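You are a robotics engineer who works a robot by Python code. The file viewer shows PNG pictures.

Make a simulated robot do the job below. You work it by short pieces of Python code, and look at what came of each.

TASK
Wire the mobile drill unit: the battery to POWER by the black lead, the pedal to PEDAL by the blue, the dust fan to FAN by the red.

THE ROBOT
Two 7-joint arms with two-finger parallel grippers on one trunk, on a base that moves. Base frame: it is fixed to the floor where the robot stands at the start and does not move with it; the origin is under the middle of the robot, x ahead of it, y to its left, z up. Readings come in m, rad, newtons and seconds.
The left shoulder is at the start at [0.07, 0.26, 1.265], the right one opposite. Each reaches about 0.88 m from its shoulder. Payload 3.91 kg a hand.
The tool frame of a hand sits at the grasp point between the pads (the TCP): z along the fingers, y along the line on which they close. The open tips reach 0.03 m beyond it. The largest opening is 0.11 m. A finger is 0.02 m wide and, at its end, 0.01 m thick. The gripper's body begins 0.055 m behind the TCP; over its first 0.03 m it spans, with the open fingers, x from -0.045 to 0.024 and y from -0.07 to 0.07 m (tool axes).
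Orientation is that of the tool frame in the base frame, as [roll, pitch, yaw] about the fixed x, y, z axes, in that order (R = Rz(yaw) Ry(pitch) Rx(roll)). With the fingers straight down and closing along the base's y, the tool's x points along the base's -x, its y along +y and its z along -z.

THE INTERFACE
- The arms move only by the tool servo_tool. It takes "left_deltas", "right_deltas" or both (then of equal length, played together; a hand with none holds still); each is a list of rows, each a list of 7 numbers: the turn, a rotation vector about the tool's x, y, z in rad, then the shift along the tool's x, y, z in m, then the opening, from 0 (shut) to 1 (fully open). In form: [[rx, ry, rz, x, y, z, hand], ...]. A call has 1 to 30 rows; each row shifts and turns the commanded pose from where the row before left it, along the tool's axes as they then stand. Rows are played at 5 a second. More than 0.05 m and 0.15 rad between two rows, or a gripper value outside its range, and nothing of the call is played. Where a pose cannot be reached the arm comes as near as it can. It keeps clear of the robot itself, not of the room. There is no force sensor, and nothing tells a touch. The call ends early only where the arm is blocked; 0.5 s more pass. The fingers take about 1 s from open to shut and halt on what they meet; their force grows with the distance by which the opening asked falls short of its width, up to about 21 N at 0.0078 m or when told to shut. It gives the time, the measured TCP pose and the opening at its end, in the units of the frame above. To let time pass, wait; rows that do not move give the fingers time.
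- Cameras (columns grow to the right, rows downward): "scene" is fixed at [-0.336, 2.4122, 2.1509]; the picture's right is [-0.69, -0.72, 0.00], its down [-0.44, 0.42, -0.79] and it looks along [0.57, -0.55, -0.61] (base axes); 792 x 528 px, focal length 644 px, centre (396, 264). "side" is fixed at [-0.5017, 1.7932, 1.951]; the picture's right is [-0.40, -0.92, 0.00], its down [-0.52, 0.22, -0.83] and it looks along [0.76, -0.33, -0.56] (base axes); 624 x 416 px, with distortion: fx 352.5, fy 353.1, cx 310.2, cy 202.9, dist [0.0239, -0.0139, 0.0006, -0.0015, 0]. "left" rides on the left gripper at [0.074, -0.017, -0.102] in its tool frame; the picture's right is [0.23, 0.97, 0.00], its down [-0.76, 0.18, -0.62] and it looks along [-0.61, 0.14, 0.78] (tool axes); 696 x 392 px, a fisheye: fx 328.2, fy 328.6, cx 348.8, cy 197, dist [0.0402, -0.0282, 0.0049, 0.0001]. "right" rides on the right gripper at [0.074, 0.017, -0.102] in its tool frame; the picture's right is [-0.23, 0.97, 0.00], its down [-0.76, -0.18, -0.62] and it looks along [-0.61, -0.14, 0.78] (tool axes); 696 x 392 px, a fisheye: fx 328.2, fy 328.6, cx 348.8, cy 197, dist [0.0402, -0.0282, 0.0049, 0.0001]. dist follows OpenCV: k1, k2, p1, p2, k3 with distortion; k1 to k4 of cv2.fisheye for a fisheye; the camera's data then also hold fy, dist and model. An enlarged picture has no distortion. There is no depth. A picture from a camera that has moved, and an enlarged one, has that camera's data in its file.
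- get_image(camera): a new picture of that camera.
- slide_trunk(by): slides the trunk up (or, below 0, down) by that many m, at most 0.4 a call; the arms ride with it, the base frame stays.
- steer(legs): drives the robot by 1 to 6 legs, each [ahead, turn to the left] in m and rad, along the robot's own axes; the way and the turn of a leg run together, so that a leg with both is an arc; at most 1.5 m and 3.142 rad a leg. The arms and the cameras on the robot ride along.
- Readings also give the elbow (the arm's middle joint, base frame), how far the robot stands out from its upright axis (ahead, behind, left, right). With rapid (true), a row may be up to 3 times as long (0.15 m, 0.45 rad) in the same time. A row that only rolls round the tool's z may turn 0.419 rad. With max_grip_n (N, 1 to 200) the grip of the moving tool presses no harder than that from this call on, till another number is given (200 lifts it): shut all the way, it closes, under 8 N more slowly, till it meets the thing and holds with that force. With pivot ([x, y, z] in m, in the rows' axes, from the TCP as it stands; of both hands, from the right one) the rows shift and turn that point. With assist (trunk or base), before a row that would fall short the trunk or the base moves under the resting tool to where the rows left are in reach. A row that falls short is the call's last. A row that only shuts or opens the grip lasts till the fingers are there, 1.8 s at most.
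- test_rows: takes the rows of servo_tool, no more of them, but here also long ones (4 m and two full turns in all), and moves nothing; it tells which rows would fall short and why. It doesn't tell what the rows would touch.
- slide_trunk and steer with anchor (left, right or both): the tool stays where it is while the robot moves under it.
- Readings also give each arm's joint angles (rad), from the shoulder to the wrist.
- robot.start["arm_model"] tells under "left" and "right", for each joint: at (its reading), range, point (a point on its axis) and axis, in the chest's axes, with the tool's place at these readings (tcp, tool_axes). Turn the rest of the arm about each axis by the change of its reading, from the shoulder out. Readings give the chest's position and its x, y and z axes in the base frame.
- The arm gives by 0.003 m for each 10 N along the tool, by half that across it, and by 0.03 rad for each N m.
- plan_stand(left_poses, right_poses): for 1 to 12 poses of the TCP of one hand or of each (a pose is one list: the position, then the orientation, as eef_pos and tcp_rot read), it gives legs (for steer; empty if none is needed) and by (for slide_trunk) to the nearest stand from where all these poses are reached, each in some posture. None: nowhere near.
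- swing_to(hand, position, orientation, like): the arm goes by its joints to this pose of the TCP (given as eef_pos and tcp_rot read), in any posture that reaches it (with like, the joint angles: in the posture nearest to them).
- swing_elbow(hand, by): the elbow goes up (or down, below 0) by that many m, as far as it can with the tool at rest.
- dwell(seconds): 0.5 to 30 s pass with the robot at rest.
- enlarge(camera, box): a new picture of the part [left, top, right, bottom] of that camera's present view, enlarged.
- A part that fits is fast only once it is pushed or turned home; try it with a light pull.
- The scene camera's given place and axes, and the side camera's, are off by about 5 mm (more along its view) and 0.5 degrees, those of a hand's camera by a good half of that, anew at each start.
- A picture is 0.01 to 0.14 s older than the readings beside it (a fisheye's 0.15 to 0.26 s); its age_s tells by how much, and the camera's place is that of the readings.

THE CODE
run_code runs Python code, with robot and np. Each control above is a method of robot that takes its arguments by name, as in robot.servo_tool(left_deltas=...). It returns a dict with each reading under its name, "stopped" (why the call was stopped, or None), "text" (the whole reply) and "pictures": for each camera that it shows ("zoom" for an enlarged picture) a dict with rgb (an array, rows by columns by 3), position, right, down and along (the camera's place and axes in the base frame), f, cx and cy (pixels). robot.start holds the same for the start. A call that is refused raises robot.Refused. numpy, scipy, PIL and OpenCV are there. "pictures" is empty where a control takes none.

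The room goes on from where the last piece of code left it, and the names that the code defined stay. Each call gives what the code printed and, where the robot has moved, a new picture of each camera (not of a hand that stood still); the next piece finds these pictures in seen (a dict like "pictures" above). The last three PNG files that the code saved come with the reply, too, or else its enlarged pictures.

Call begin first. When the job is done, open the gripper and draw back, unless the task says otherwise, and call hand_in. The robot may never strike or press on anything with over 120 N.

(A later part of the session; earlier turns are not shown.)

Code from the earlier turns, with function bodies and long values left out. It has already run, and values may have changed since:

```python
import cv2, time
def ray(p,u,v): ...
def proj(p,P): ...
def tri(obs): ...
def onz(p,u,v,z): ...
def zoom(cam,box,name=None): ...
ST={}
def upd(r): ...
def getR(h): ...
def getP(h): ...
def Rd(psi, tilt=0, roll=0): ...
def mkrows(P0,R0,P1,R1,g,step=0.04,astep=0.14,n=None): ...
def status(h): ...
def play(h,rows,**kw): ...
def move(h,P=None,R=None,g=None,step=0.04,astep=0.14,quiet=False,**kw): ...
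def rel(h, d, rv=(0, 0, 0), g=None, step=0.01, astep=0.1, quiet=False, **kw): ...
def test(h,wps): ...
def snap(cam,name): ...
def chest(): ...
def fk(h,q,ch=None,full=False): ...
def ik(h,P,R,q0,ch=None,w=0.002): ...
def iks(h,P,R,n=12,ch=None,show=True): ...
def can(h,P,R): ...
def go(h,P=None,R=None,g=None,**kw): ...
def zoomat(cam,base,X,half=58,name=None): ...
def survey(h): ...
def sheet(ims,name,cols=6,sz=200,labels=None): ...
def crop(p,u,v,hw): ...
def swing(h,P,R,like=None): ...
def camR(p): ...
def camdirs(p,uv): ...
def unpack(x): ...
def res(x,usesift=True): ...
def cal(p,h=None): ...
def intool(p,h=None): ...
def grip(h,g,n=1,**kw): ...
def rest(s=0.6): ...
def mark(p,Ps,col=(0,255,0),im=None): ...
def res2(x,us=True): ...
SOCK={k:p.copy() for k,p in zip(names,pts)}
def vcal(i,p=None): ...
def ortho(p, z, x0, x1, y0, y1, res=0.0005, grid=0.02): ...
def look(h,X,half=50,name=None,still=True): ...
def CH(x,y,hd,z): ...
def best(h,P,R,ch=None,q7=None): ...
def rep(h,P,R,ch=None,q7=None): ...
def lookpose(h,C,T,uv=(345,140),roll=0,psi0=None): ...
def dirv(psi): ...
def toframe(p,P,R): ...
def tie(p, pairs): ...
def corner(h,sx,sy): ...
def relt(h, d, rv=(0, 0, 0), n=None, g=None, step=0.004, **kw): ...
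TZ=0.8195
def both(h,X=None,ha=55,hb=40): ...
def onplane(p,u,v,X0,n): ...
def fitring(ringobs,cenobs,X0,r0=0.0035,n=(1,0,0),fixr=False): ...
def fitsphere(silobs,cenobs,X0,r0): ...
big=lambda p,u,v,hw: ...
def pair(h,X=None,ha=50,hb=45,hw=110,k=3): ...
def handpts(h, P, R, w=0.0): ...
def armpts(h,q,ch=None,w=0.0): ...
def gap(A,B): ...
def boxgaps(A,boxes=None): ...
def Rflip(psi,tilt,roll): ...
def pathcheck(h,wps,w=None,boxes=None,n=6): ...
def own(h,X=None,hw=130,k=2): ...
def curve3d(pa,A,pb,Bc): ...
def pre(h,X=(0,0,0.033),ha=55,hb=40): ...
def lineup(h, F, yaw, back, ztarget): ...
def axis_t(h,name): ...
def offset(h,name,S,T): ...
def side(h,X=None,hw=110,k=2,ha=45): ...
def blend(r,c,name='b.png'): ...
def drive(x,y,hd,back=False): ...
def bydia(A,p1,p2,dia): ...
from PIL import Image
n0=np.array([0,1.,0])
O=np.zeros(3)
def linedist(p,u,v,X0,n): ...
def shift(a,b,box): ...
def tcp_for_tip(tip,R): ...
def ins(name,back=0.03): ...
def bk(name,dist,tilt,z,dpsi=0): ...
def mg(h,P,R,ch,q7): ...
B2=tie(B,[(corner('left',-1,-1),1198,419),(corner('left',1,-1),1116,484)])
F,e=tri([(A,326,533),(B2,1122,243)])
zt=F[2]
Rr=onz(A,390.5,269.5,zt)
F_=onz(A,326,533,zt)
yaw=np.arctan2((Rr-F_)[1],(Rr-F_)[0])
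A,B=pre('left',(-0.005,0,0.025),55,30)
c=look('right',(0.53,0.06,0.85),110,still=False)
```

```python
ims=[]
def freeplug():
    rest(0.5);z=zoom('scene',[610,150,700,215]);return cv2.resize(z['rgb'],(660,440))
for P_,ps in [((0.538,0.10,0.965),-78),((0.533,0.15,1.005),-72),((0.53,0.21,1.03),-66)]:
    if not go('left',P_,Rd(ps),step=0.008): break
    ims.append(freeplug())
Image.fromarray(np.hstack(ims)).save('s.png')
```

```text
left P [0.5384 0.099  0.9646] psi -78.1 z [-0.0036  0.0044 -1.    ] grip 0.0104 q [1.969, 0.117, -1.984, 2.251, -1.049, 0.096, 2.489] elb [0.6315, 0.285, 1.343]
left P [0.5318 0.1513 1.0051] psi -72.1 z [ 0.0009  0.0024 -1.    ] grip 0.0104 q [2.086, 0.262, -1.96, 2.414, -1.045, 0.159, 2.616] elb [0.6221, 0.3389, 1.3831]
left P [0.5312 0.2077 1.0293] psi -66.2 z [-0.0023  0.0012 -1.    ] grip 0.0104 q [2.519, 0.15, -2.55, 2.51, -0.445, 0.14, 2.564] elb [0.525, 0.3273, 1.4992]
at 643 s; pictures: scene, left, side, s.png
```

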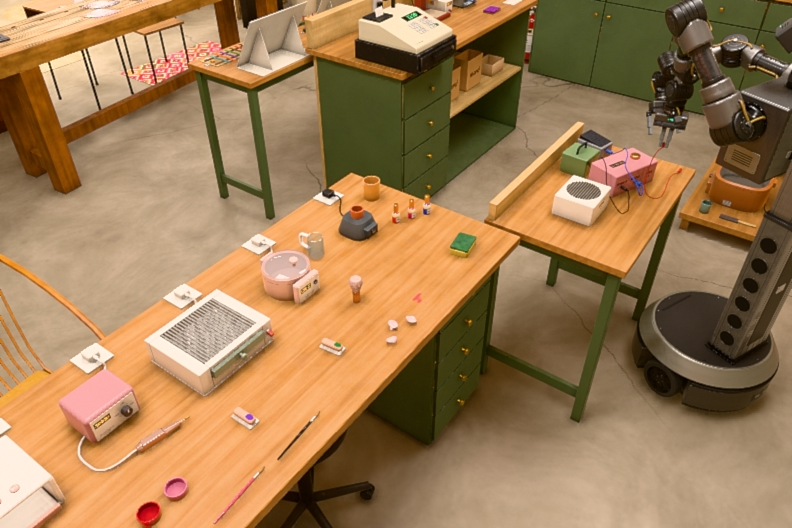

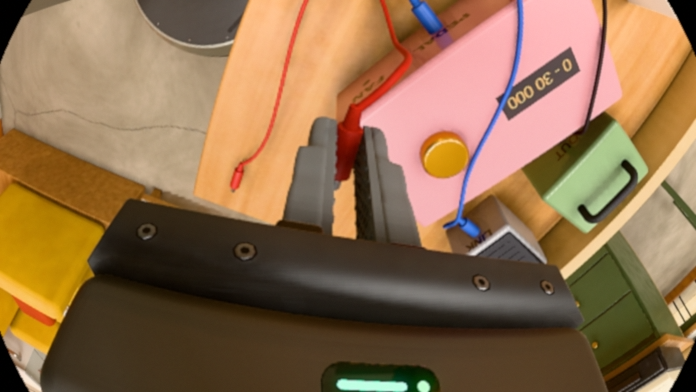

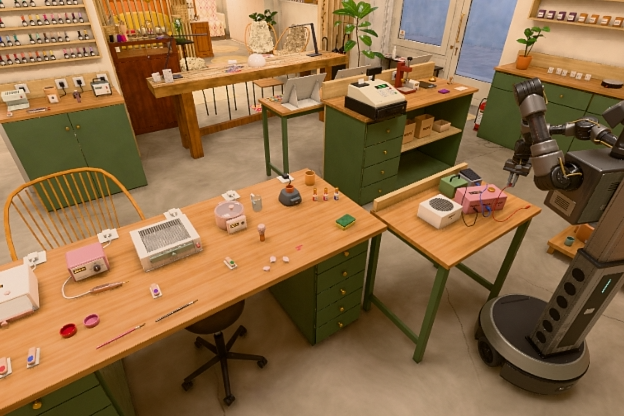

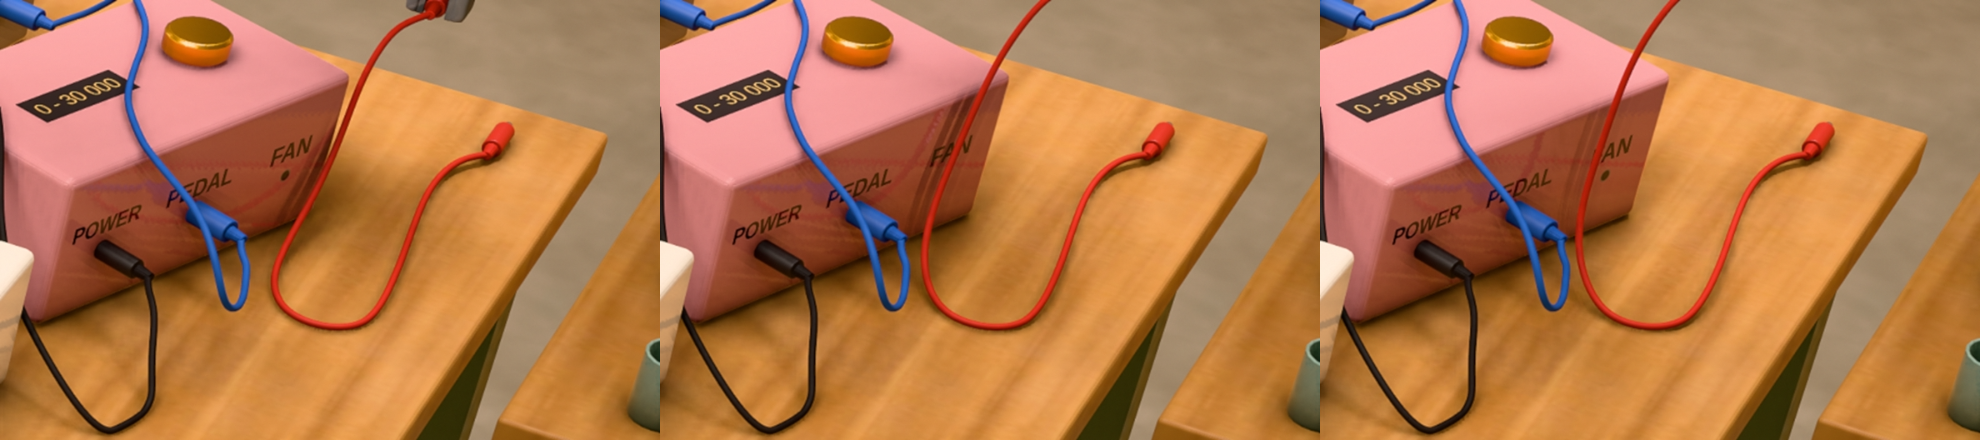

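```python
go('right',(0.64,-0.13,1.02),Rd(125,34),step=0.02)
go('right',(0.58,-0.24,1.07),Rd(90,36),step=0.025)
r=upd(robot.steer(legs=[[0,float(np.radians(24))]],anchor='left'));print(r['stopped'],ST['robot x, y, heading'])
status('left');status('right')
ims=[freeplug()]
for P_,ps in [((0.525,0.28,1.04),-55),((0.515,0.35,1.03),-42)]:
    if not go('left',P_,Rd(ps),step=0.008): break
    ims.append(freeplug())
Image.fromarray(np.hstack(ims)).save('s.png')
```

```text
right P [ 0.6379 -0.1303  1.0196] psi 125.1 z [-0.3171  0.4572 -0.8309] grip 0.1097 q [1.791, 0.41, -1.829, 1.468, -1.239, 0.787, 0.321] elb [0.495, -0.3651, 1.2787]
right P [ 0.5798 -0.24    1.0706] psi 89.9 z [-0.0013  0.5883 -0.8086] grip 0.1097 q [1.806, 0.939, -1.607, 1.88, -1.18, 0.616, 0.925] elb [0.3525, -0.4987, 1.2617]
None [0.1601, 0.0991, 0.214]
left P [0.5298 0.2072 1.0294] psi -65.8 z [-0.0024 -0.0011 -1.    ] grip 0.0104 q [2.447, -0.162, -2.346, 2.129, -0.407, 0.37, 2.361] elb [0.4384, 0.3391, 1.4787]
right P [ 0.6822 -0.0402  1.0709] psi 113.9 z [-0.2445  0.536  -0.808 ] grip 0.1097 q [1.792, 0.939, -1.602, 1.874, -1.182, 0.613, 0.916] elb [0.5817, -0.3686, 1.2629]
left P [0.526  0.281  1.0379] psi -54.9 z [-0.0054 -0.0038 -1.    ] grip 0.0104 q [2.335, 0.127, -2.229, 2.227, -0.716, 0.326, 2.381] elb [0.4497, 0.4537, 1.4586]
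left P [0.5135 0.3495 1.0303] psi -42.1 z [ 0.0066  0.0043 -1.    ] grip 0.0104 q [2.274, 0.342, -2.213, 2.314, -0.878, 0.255, 2.47] elb [0.4379, 0.5281, 1.4337]
at 657 s; pictures: scene, right, left, side, s.png
```

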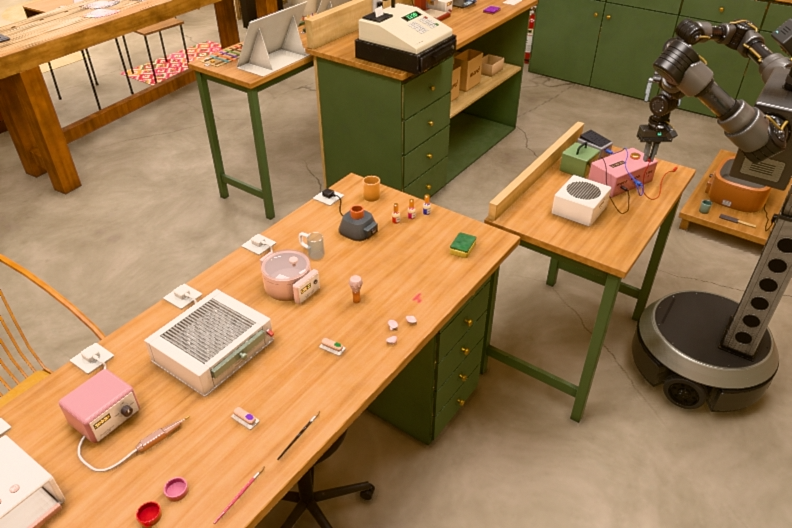

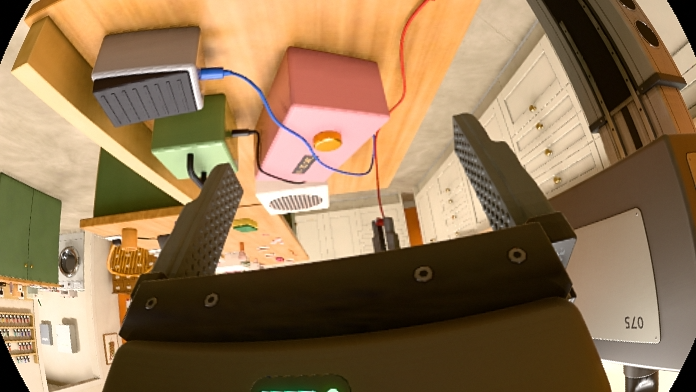

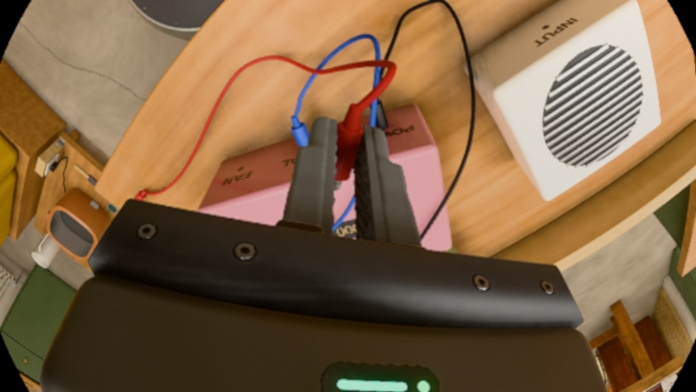

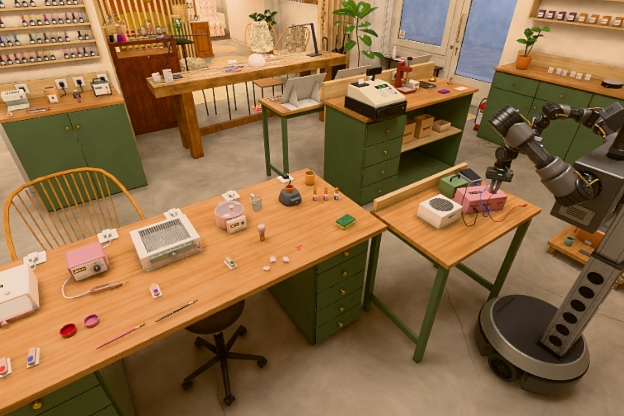

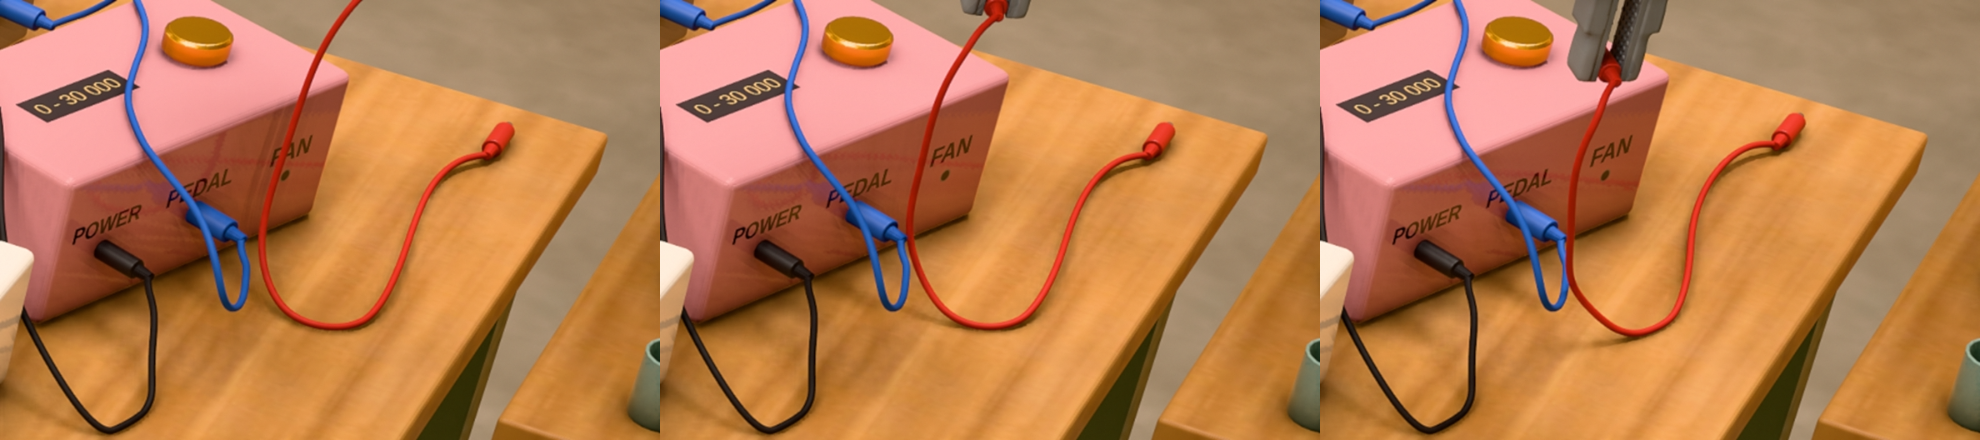

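```python
ims=[]
go('left',(0.508,0.41,1.0),Rd(-32),step=0.008);ims.append(freeplug())
r=upd(robot.steer(legs=[[0,float(np.radians(27))]],anchor='left'));print(r['stopped'],ST['robot x, y, heading'])
status('left');status('right')
for P_,ps in [((0.505,0.47,0.97),-10),((0.512,0.519,0.945),11)]:
    if not go('left',P_,Rd(ps),step=0.008): break
    ims.append(freeplug())
Image.fromarray(np.hstack(ims)).save('s.png')
```

```text
left P [0.5079 0.4105 0.9995] psi -31.8 z [-0.0017 -0.0008 -1.    ] grip 0.0104 q [2.154, 0.543, -2.192, 2.325, -1.028, 0.171, 2.475] elb [0.4205, 0.6014, 1.3779]
None [0.1608, 0.1002, 0.681]
left P [0.5096 0.4103 1.0005] psi -31.8 z [-0.0027 -0.0025 -1.    ] grip 0.0103 q [2.047, 0.003, -2.051, 1.813, -0.997, 0.356, 2.131] elb [0.3317, 0.5411, 1.3717]
right P [0.69   0.2104 1.0696] psi 140.8 z [-0.4623  0.3679 -0.8068] grip 0.1097 q [1.784, 0.939, -1.593, 1.874, -1.19, 0.611, 0.913] elb [0.7486, -0.1284, 1.2633]
left P [0.5051 0.4693 0.9707] psi -10.2 z [-0.0005 -0.0026 -1.    ] grip 0.0104 q [1.96, 0.11, -2.091, 1.77, -1.033, 0.29, 2.346] elb [0.3171, 0.5819, 1.3401]
left P [0.5111 0.5188 0.9452] psi 11.1 z [-0.0003 -0.0037 -1.    ] grip 0.0104 q [1.883, 0.168, -2.126, 1.648, -1.047, 0.272, 2.55] elb [0.3106, 0.6045, 1.3131]
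at 672 s; pictures: scene, right, left, side, s.png
```

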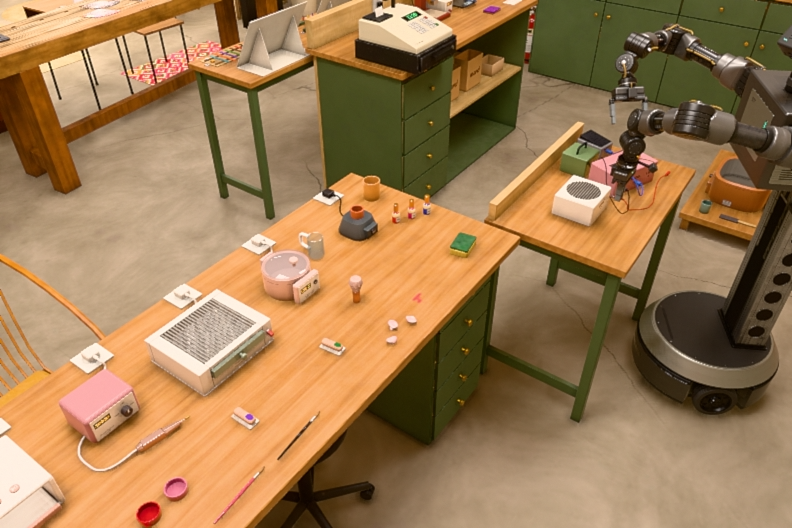

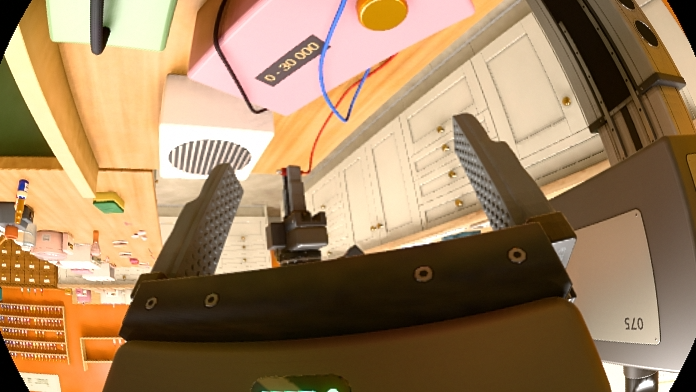

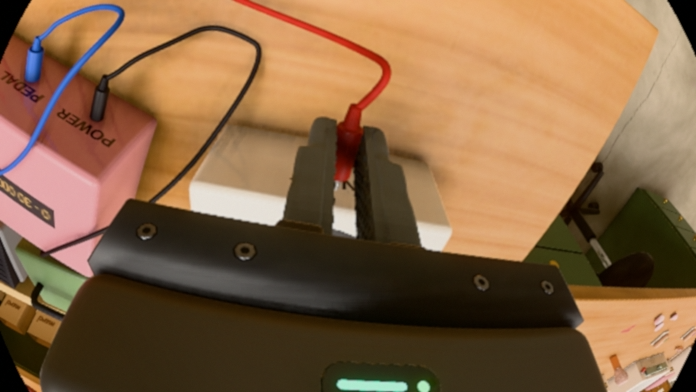

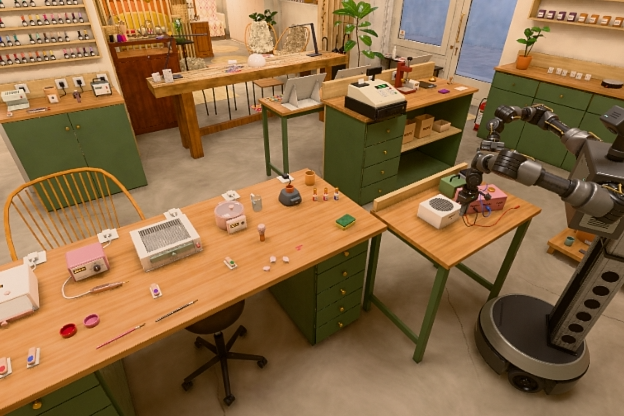

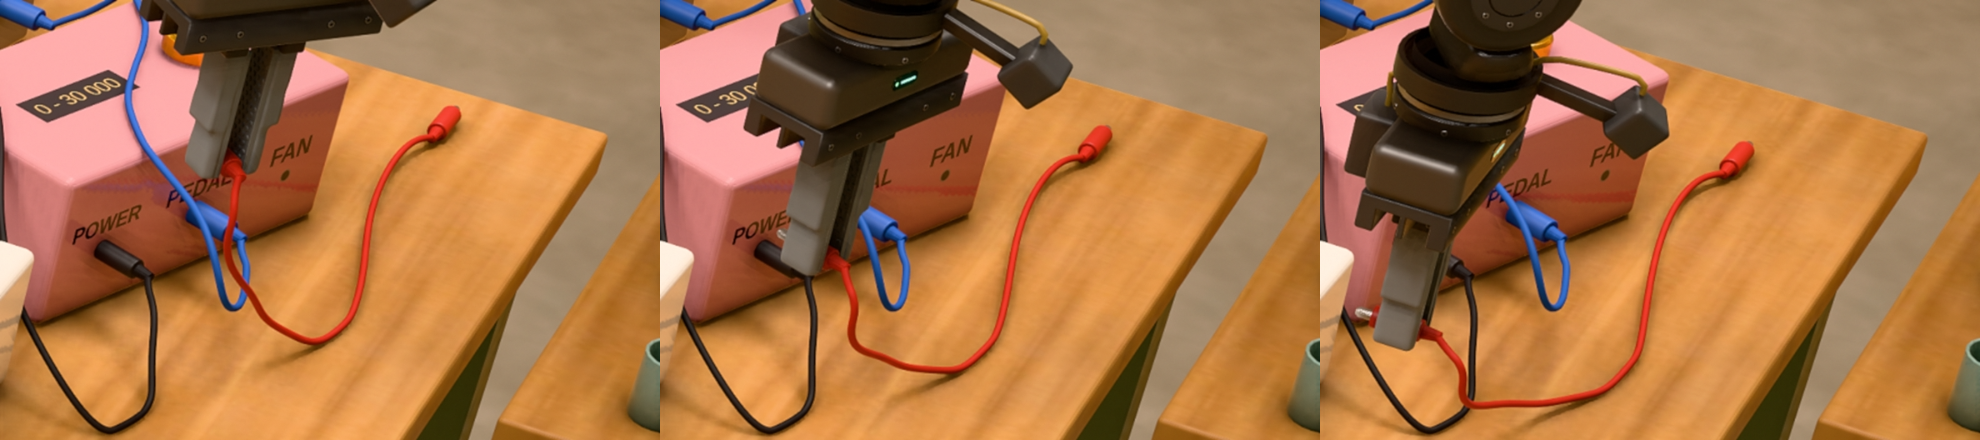

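```python
P,R,a_=lookpose('right',(0.515,0.235,1.0),(0.548,0.525,0.875));print(P,a_)
Pi=ins('INPUT',0.028);qa=best('left',Pi,Rd(11),None,2.6)[0];qb,e,m=best('right',P,R,None,1.5);print(m,qb,gap(armpts('left',qa,w=0.012),armpts('right',qb,w=0.11)))
pathcheck('right',[((0.6,0.28,1.04),Rd(115,40)),(P,R)])
```

```text
[0.5355 0.3648 0.9669] [90.684  38.6362]
0.2606867450950032 [ 1.6234  0.4132 -1.7622  2.2526 -0.9432 -0.586   2.3425] 0.07141769788801963
[0.6  0.28 1.04] err 0.0000 margin 0.26 gap 0.154 {} [ 1.67  0.86 -1.57  2.25 -0.89  0.03  1.69]
[0.5355 0.3648 0.9669] err 0.0000 margin 0.22 gap 0.085 {'drill': 0.025} [ 1.62  0.41 -1.76  2.25 -0.94 -0.59  2.34]
at 672 s; pictures: none, as the robot has not moved
```

```python
P,R,a_=lookpose('right',(0.515,0.235,1.015),(0.548,0.525,0.875))
go('right',(0.6,0.28,1.05),Rd(115,40),step=0.02)
go('right',P,R,step=0.015)
TIP=np.array([-0.0235,0,0.025])
go('left',ins('INPUT',0.042),Rd(11),step=0.008)
A,B=pre('left',(-0.02,0,0.025),55,35)
```

```text
right P [0.5989 0.2815 1.0507] psi 115.1 z [-0.2719  0.5832 -0.7655] grip 0.1097 q [1.625, 0.855, -1.463, 2.257, -0.963, 0.047, 1.703] elb [0.7566, -0.0926, 1.2306]
right P [0.5363 0.3623 0.9759] psi 90.6 z [-0.0069  0.5883 -0.8086] grip 0.1097 q [1.59, 0.401, -1.632, 2.251, -1.112, -0.517, 2.407] elb [0.7338, 0.0786, 1.2117]
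left P [0.5184 0.5218 0.8853] psi 11.1 z [ 0.0044  0.0035 -1.    ] grip 0.0103 q [1.752, 0.141, -2.131, 1.559, -1.037, 0.182, 2.498] elb [0.3235, 0.6023, 1.2632]
corners pred {(-1, -1): array([1095.,  269.]), (-1, 1): array([1127.,  315.]), (1, -1): array([1252.,  218.]), (1, 1): array([1279.,  266.])}
at 678 s; pictures: scene, right, left, side, pair.png
```

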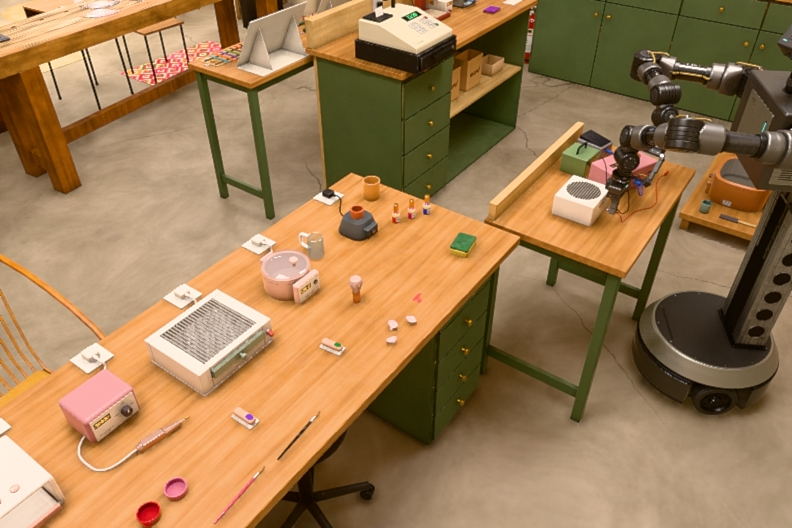

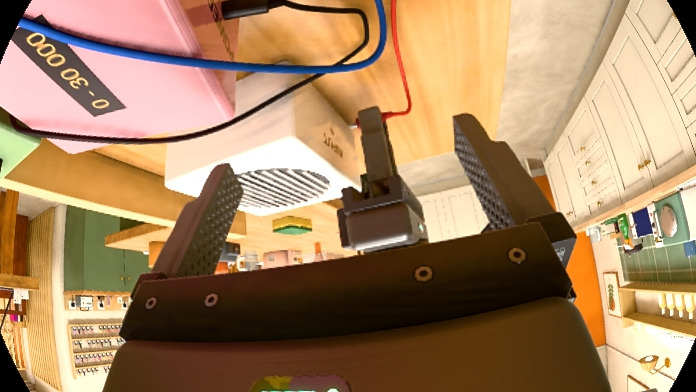

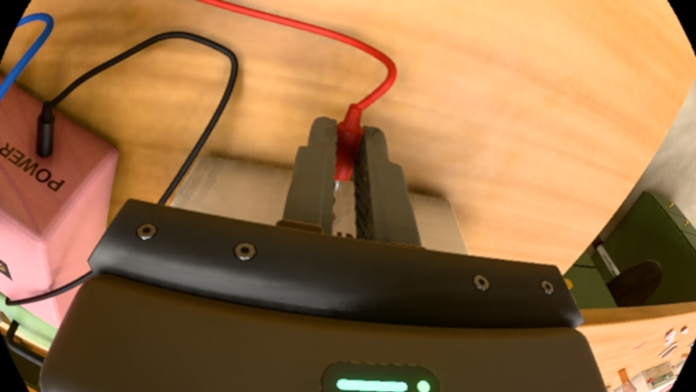

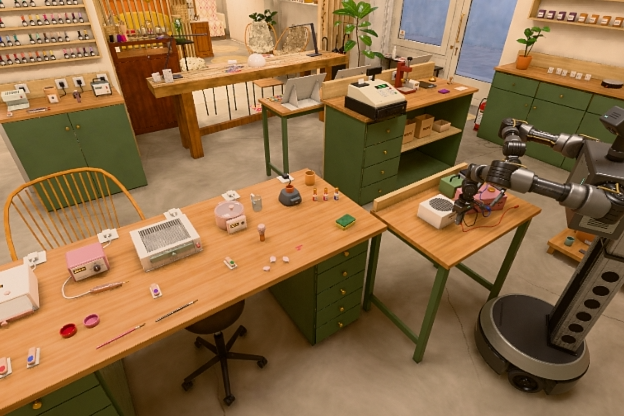

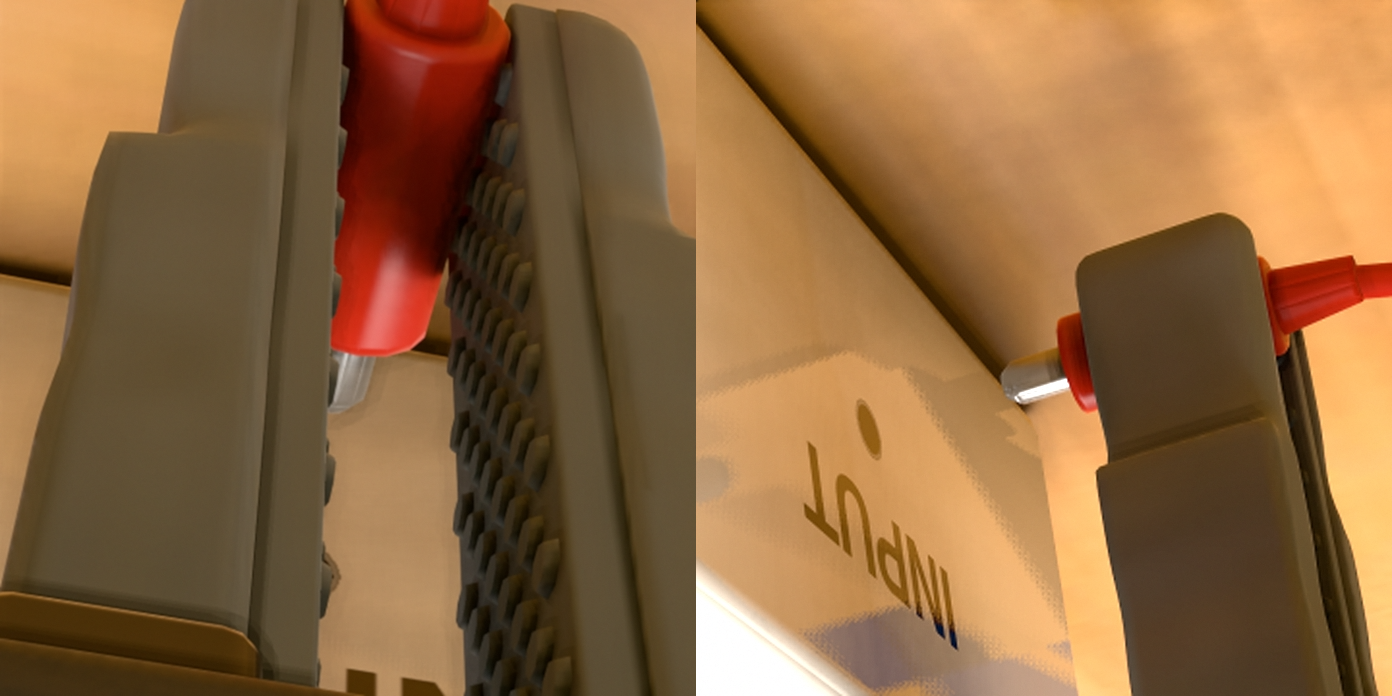

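```python
t=onplane(B,1019,382,O,n0);r_=onplane(B,1357,277,O,n0);print(t,r_,np.degrees(np.arctan2((r_-t)[2],(r_-t)[0])))
a=onplane(B,1090,254,np.array([0,-0.011,0]),n0);b=onplane(B,1215,213,np.array([0,-0.011,0]),n0);print(a,b,np.degrees(np.arctan2((b-a)[2],(b-a)[0])))
zt=getP('left')[2]-TZ-0.001
for p,u0,u1 in [(A,(0,275),(447,357)),(B,(696,30),(1003,385))]:
    e0=onz(p,*u0,zt);e1=onz(p,*u1,zt);print(e0,e1,np.degrees(np.arctan2(-(e1-e0)[0],(e1-e0)[1])))
f=intool(cal(snap('left','tmp')),'left');e0=onz(f,215,156,zt);e1=onz(f,440,196,zt);print(e0,e1,np.degrees(np.arctan2(-(e1-e0)[0],(e1-e0)[1])))
n=axis_t('left','INPUT')
relt('left',n*0.010+[0,-0.004,0],n=4)
A,B=pair('left',(-0.027,0.002,0.025),hw=110,k=3,hb=35)
print(proj(A,TIP),proj(B,TIP))
```

```text
[-0.0234  0.      0.0219] [0.0198 0.     0.0217] -0.26921506674957446
[-0.009  -0.011   0.0291] [ 0.0066 -0.011   0.0291] -0.042646323750626464
[-0.046  -0.0302  0.0643] [-0.046   0.0156  0.0643] -0.0073035946673350016
[-0.0481 -0.0291  0.0643] [-0.0479  0.0753  0.0643] -0.11238588259889057
[-0.0451 -0.0741  0.0643] [-0.0443  0.0755  0.0643] -0.2902659613177047
left P [0.529  0.5183 0.8843] psi 11.1 z [ 0.0044  0.0035 -1.    ] grip 0.0103 q [1.745, 0.115, -2.131, 1.511, -1.04, 0.199, 2.482] elb [0.3315, 0.5957, 1.2593]
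[[280.6186 203.8419]] [[1049.1268  285.6383]]
at 680 s; pictures: scene, left, side, pair.png
```

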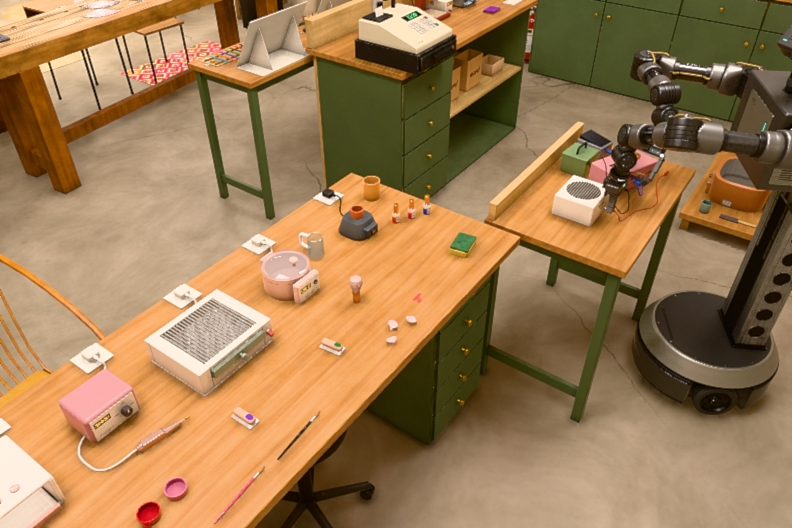

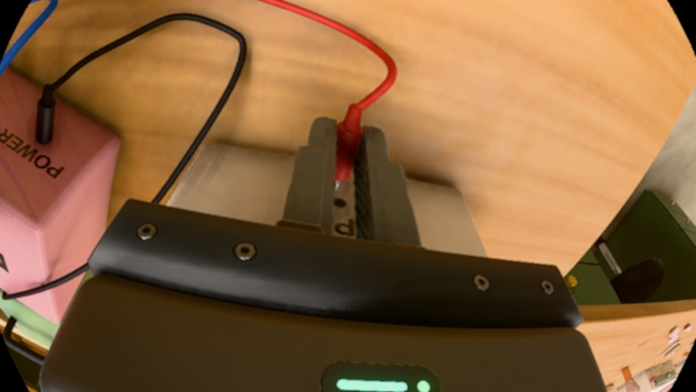

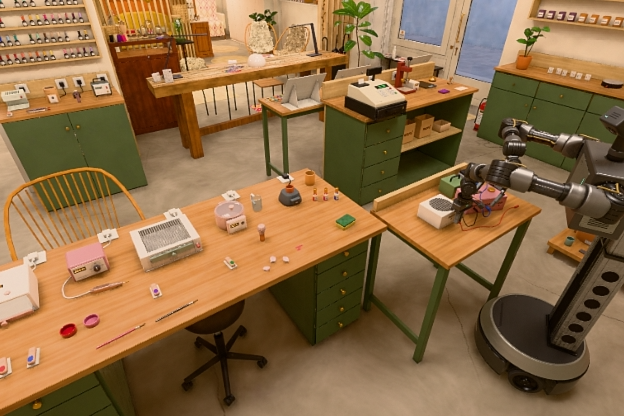

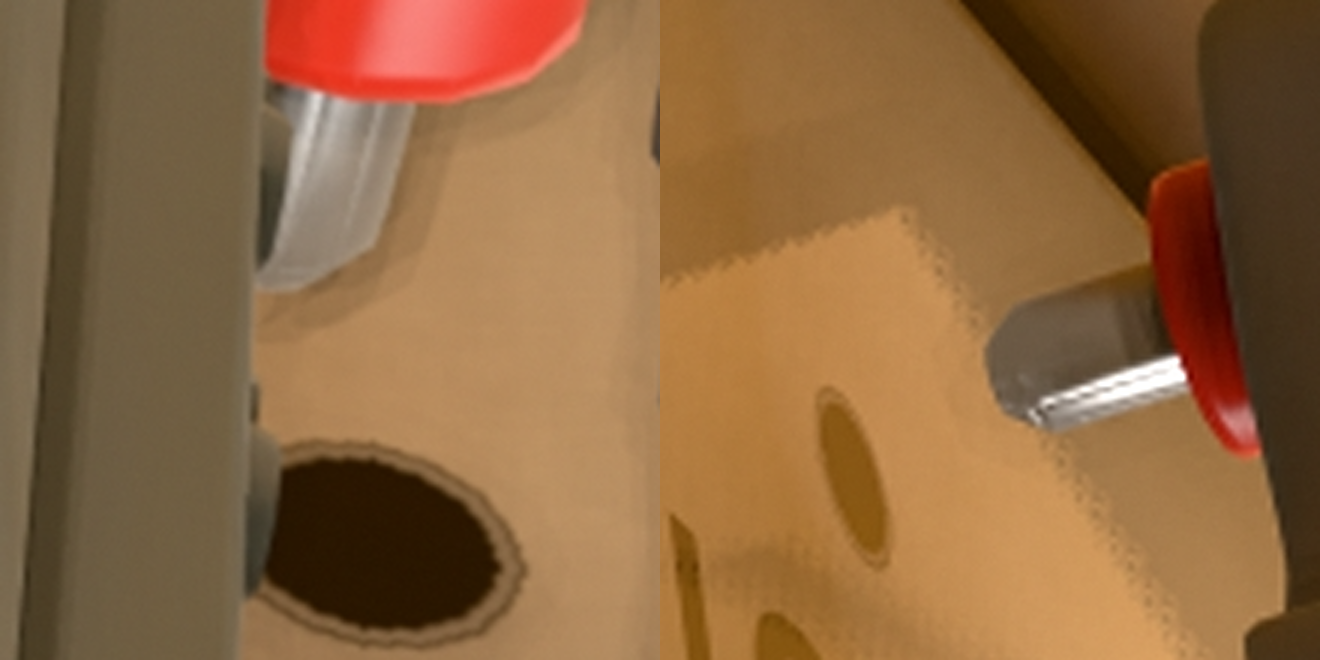

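```python
for uv in [(415,105),(377,243)]: print(linedist(A,*uv,np.array([0,0,0.024]),np.array([1.,0,0]))*1000)
# chamfer-start point on the right silhouette of the pin in A
for z_ in (0.022,0.023,0.024,0.025): print(z_,onz(A,377,245,z_), onz(A,583,22,z_))
```

```text
-2.347866212427954
-2.338866845784882
0.022 [-0.022   0.0021  0.022 ] [-0.0146  0.0053  0.022 ]
0.023 [-0.0227  0.0022  0.023 ] [-0.0153  0.0055  0.023 ]
0.024 [-0.0235  0.0024  0.024 ] [-0.016   0.0057  0.024 ]
0.025 [-0.0242  0.0025  0.025 ] [-0.0167  0.0059  0.025 ]
at 680 s; pictures: none, as the robot has not moved
```

```python
TC=np.array([-0.0235,-0.0004,0.024])
B2=tie(B,[(TC,1033.5,368.5)])
n=axis_t('left','INPUT')
S,r=fitring([(A,*uv) for uv in [(285,446),(340,440),(420,456),(485,497),(525,572),(490,630),(410,647),(330,636),(260,600)]]+[(B2,826,386),(B2,880,570)],[(B2,853,478),(A,376,543)],[-0.034,0.004,0.024],0.0038,n)
print(S,r);n,ax,lat=offset('left','INPUT',S,TC);print(getP('left')+getR('left')@S[:3])
relt('left',lat+n*(ax-0.0055),n=3)
A,B=pair('left',(-0.026,0.001,0.024),hw=110,k=3,hb=35)
```

```text
tie shifts mm [[1.3, -0.8, 2.2]]
[-0.0334  0.0044  0.0247  0.004 ] [ 0.2   0.22  0.2   0.04 -0.11 -0.23 -0.4  -0.26 -0.09 -0.11  0.55  0.87
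 -0.03  0.63 -0.28 -0.05 -0.22  0.02]
axial 9.8 mm, lateral [-0.01  4.86  0.65]
[0.5609 0.5294 0.8596]
left P [0.5333 0.5249 0.885 ] psi 11.3 z [ 0.0044  0.0035 -1.    ] grip 0.0103 q [1.744, 0.117, -2.136, 1.485, -1.038, 0.209, 2.461] elb [0.3314, 0.5976, 1.2571]
at 681 s; pictures: scene, left, side, pair.png
```

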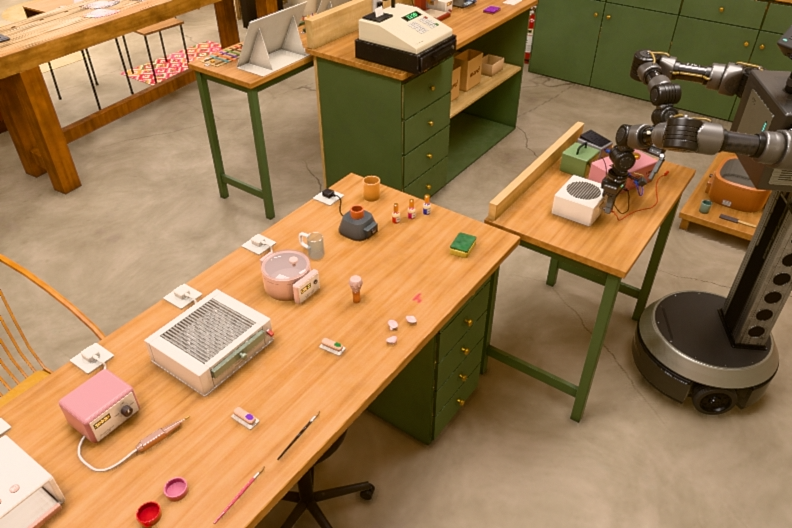

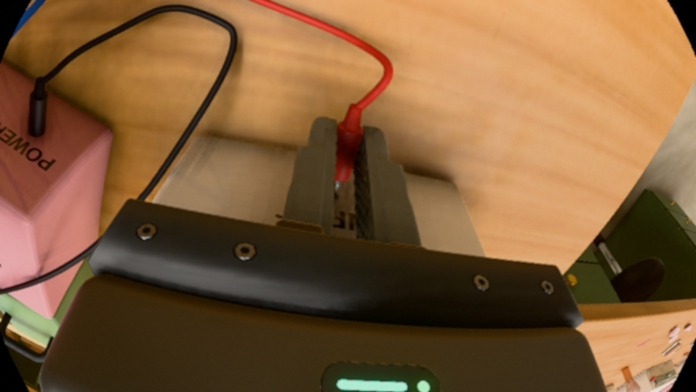

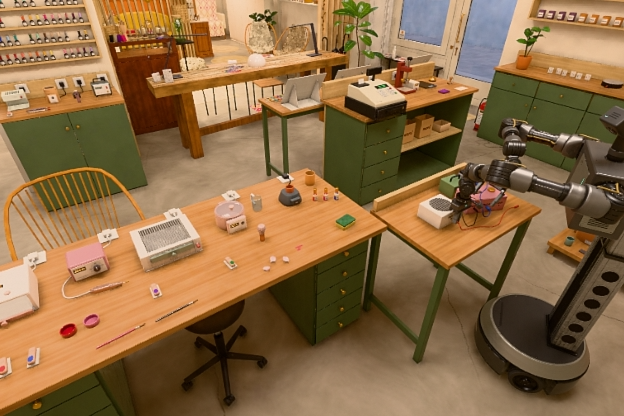

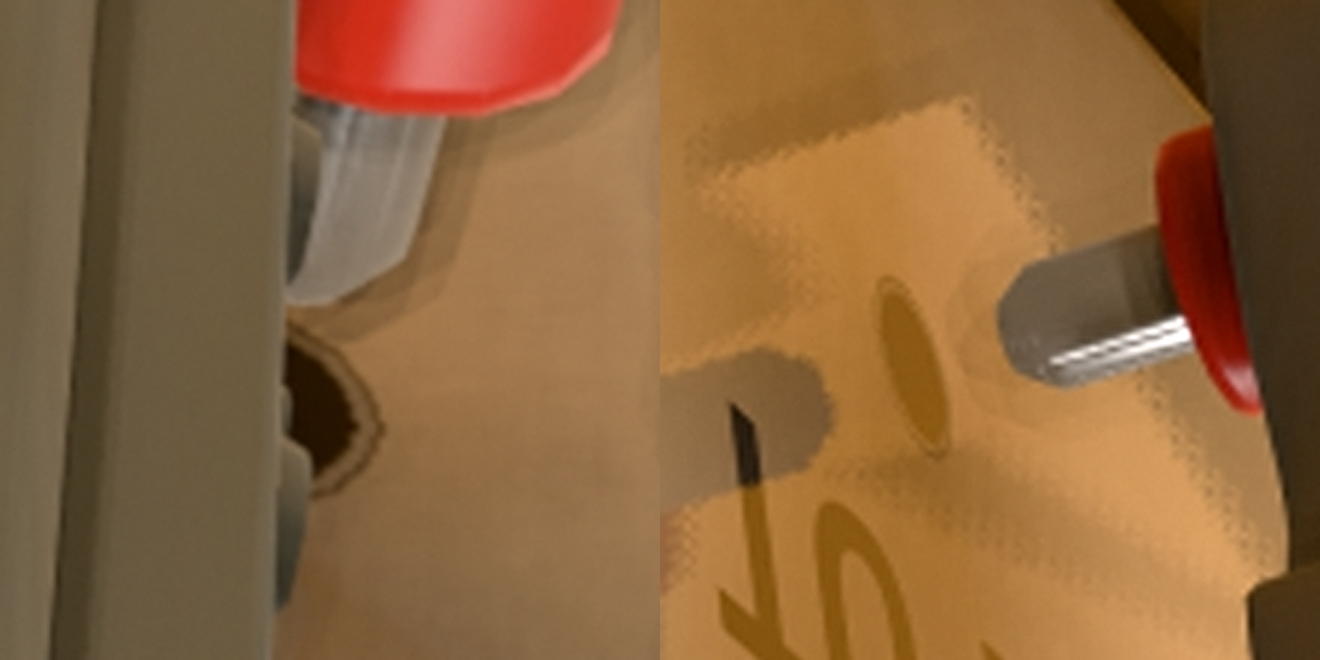

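```python
B2=tie(B,[(TC,1045,327)])
n=axis_t('left','INPUT')
S,r=fitring([(A,*uv) for uv in [(290,318),(340,355),(372,392),(385,430),(368,465),(340,488),(315,497)]]+[(B2,886,277),(B2,941,458)],[(B2,913.5,367.5)],[-0.029,0.0,0.024],0.004,n,True)
print(S,r);n,ax,lat=offset('left','INPUT',S,TC)
assert np.linalg.norm(lat)<0.001
XI=np.array([0.5609,0.5294,0.8596])
ref=look('right',XI,35,'ref',still=False);u0,v0=proj(ref,XI)[0];ims=[]
relt('left',lat*0.7+n*(ax-0.002),n=3);rest(0.5);c=look('right',XI,35,still=False);ims.append(big(c,u0+20,v0,80))
for i in range(2):
    relt('left',n*0.0025,n=2);rest(0.5);c=look('right',XI,35,still=False);ims.append(big(c,u0+20,v0,80))
blend(ref,c);Image.fromarray(np.hstack(ims)).save('s.png')
```

```text
tie shifts mm [[-0.2, -0.6, 1.0]]
[-0.0289 -0.0011  0.0239  0.004 ] [ 0.52  0.25  0.17  0.11 -0.18 -0.34 -0.46 -0.11  0.32  0.75  0.01  0.47
  0.03]
axial 5.4 mm, lateral [ 0.   -0.71 -0.15]
left P [0.5364 0.524  0.8854] psi 11.1 z [ 0.0044  0.0035 -1.    ] grip 0.0103 q [1.742, 0.106, -2.136, 1.466, -1.04, 0.218, 2.454] elb [0.3326, 0.5911, 1.2599]
left P [0.5376 0.525  0.8848] psi 11.3 z [ 0.0044  0.0035 -1.    ] grip 0.0103 q [1.74, 0.103, -2.136, 1.457, -1.042, 0.222, 2.45] elb [0.3334, 0.5942, 1.2592]
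left P [0.5395 0.5248 0.8838] psi 11.1 z [ 0.0017  0.0019 -1.    ] grip 0.0103 q [1.738, 0.099, -2.138, 1.445, -1.042, 0.23, 2.442] elb [0.3353, 0.591, 1.2576]
at 685 s; pictures: scene, left, side, b.png, s.png
```

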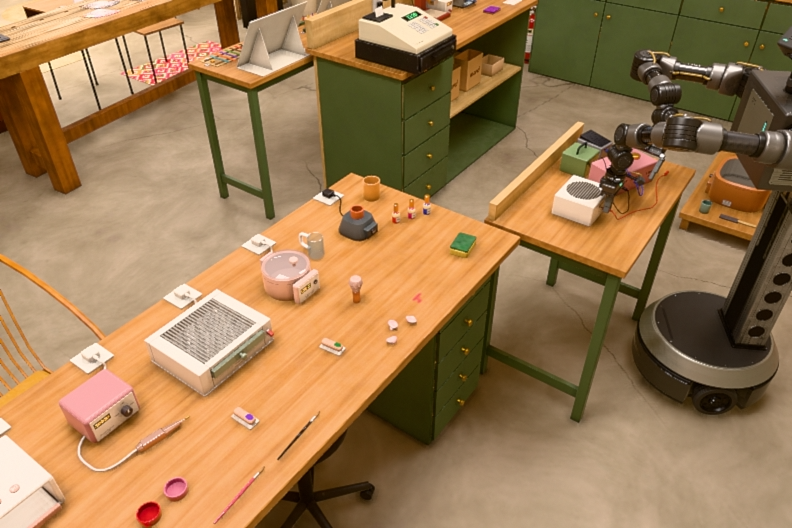

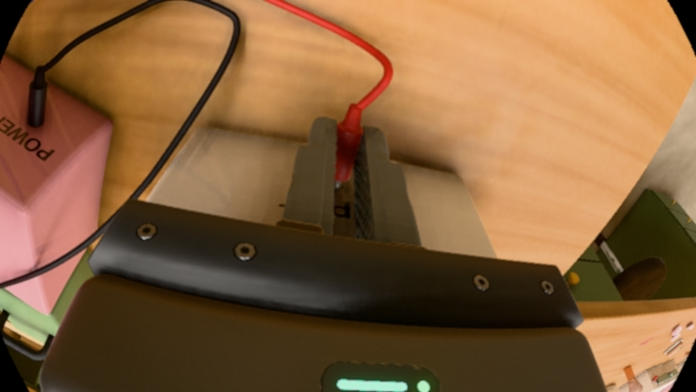

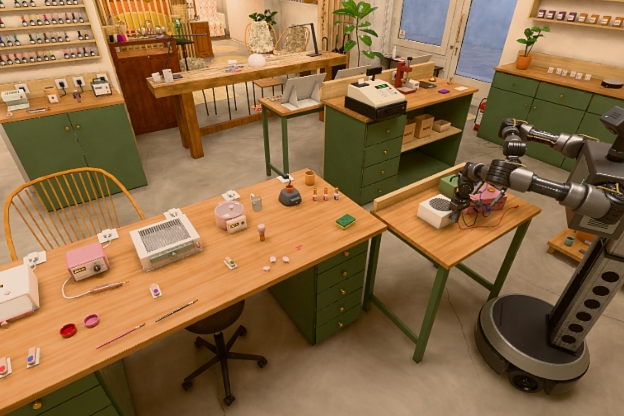

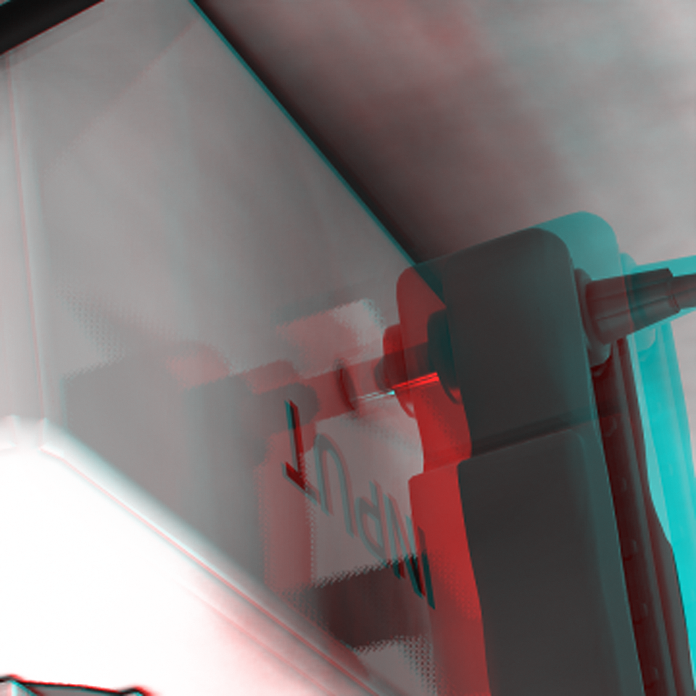

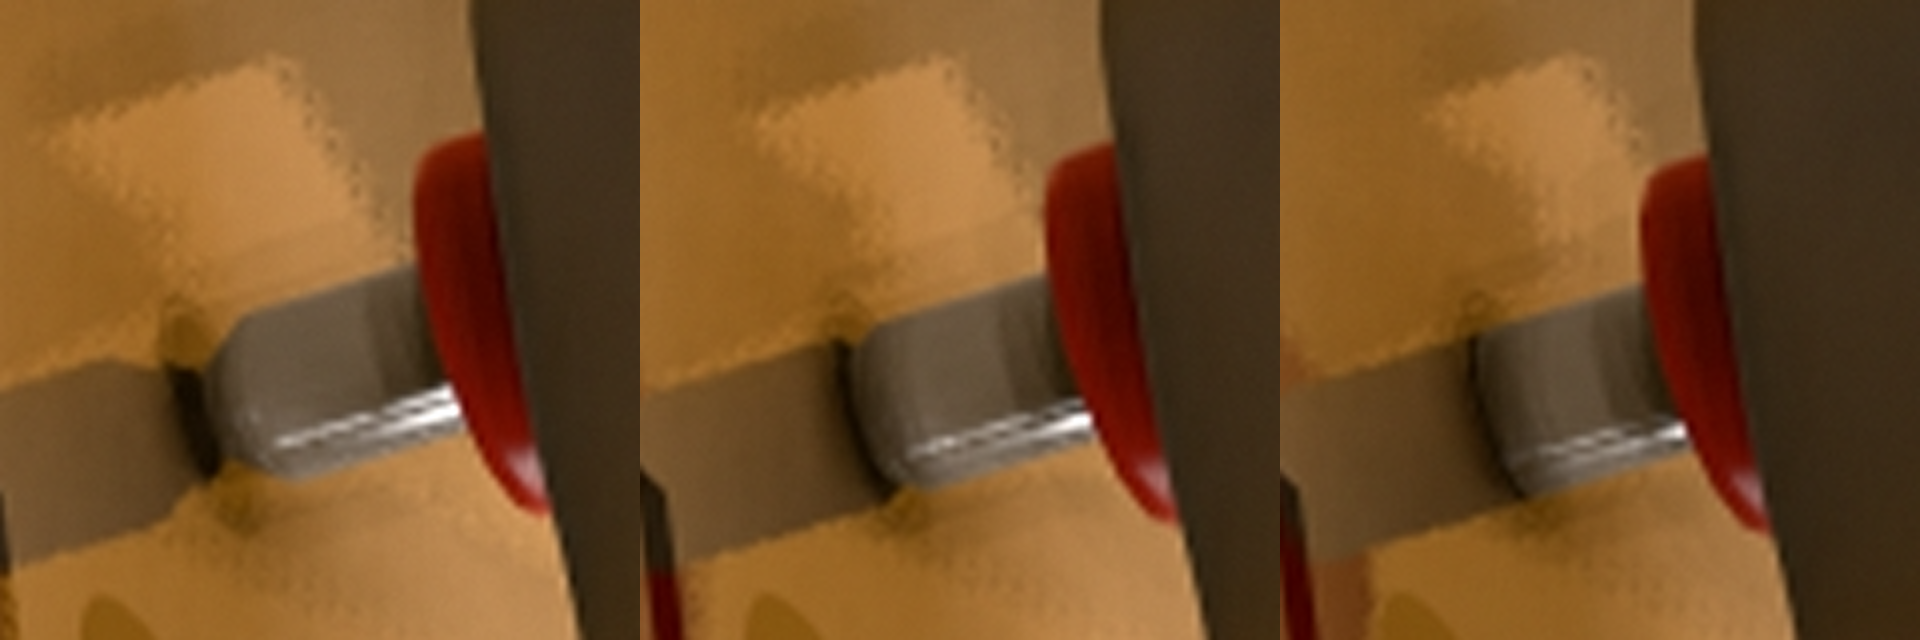

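```python
SOCK['INPUT']=XI.copy()
Pb,Rb=bk('INPUT',0.172,35,0.885,2);Ph=Pb+[0,0,0.06]
wps=[((0.56,0.34,1.03),Rd(93,36)),((0.70,0.40,1.03),Rb),(Ph,Rb),(Pb,Rb)]
print(Pb);pathcheck('right',wps,w=0.0);test('right',wps)
```

```text
[0.7336 0.5455 0.9096]
[0.56 0.34 1.03] err 0.0000 margin 0.22 gap 0.070 {} [ 1.84  0.51 -1.76  2.3  -0.94 -0.33  2.36]
[0.7  0.4  1.03] err 0.0000 margin 0.31 gap 0.077 {} [ 1.71  0.56 -1.66  1.68 -0.92  0.09  1.64]
[0.7336 0.5455 0.9696] err 0.0000 margin 0.50 gap 0.076 {'fan': 0.035} [ 1.57  0.1  -1.68  0.83 -0.91  0.28  1.29]
[0.7336 0.5455 0.9096] err 0.0000 margin 0.47 gap 0.079 {'drill': 0.041, 'fan': 0.001} [ 1.45  0.07 -1.64  0.73 -0.87  0.24  1.18]
every row is in reach
at 685 s; pictures: scene, side
```

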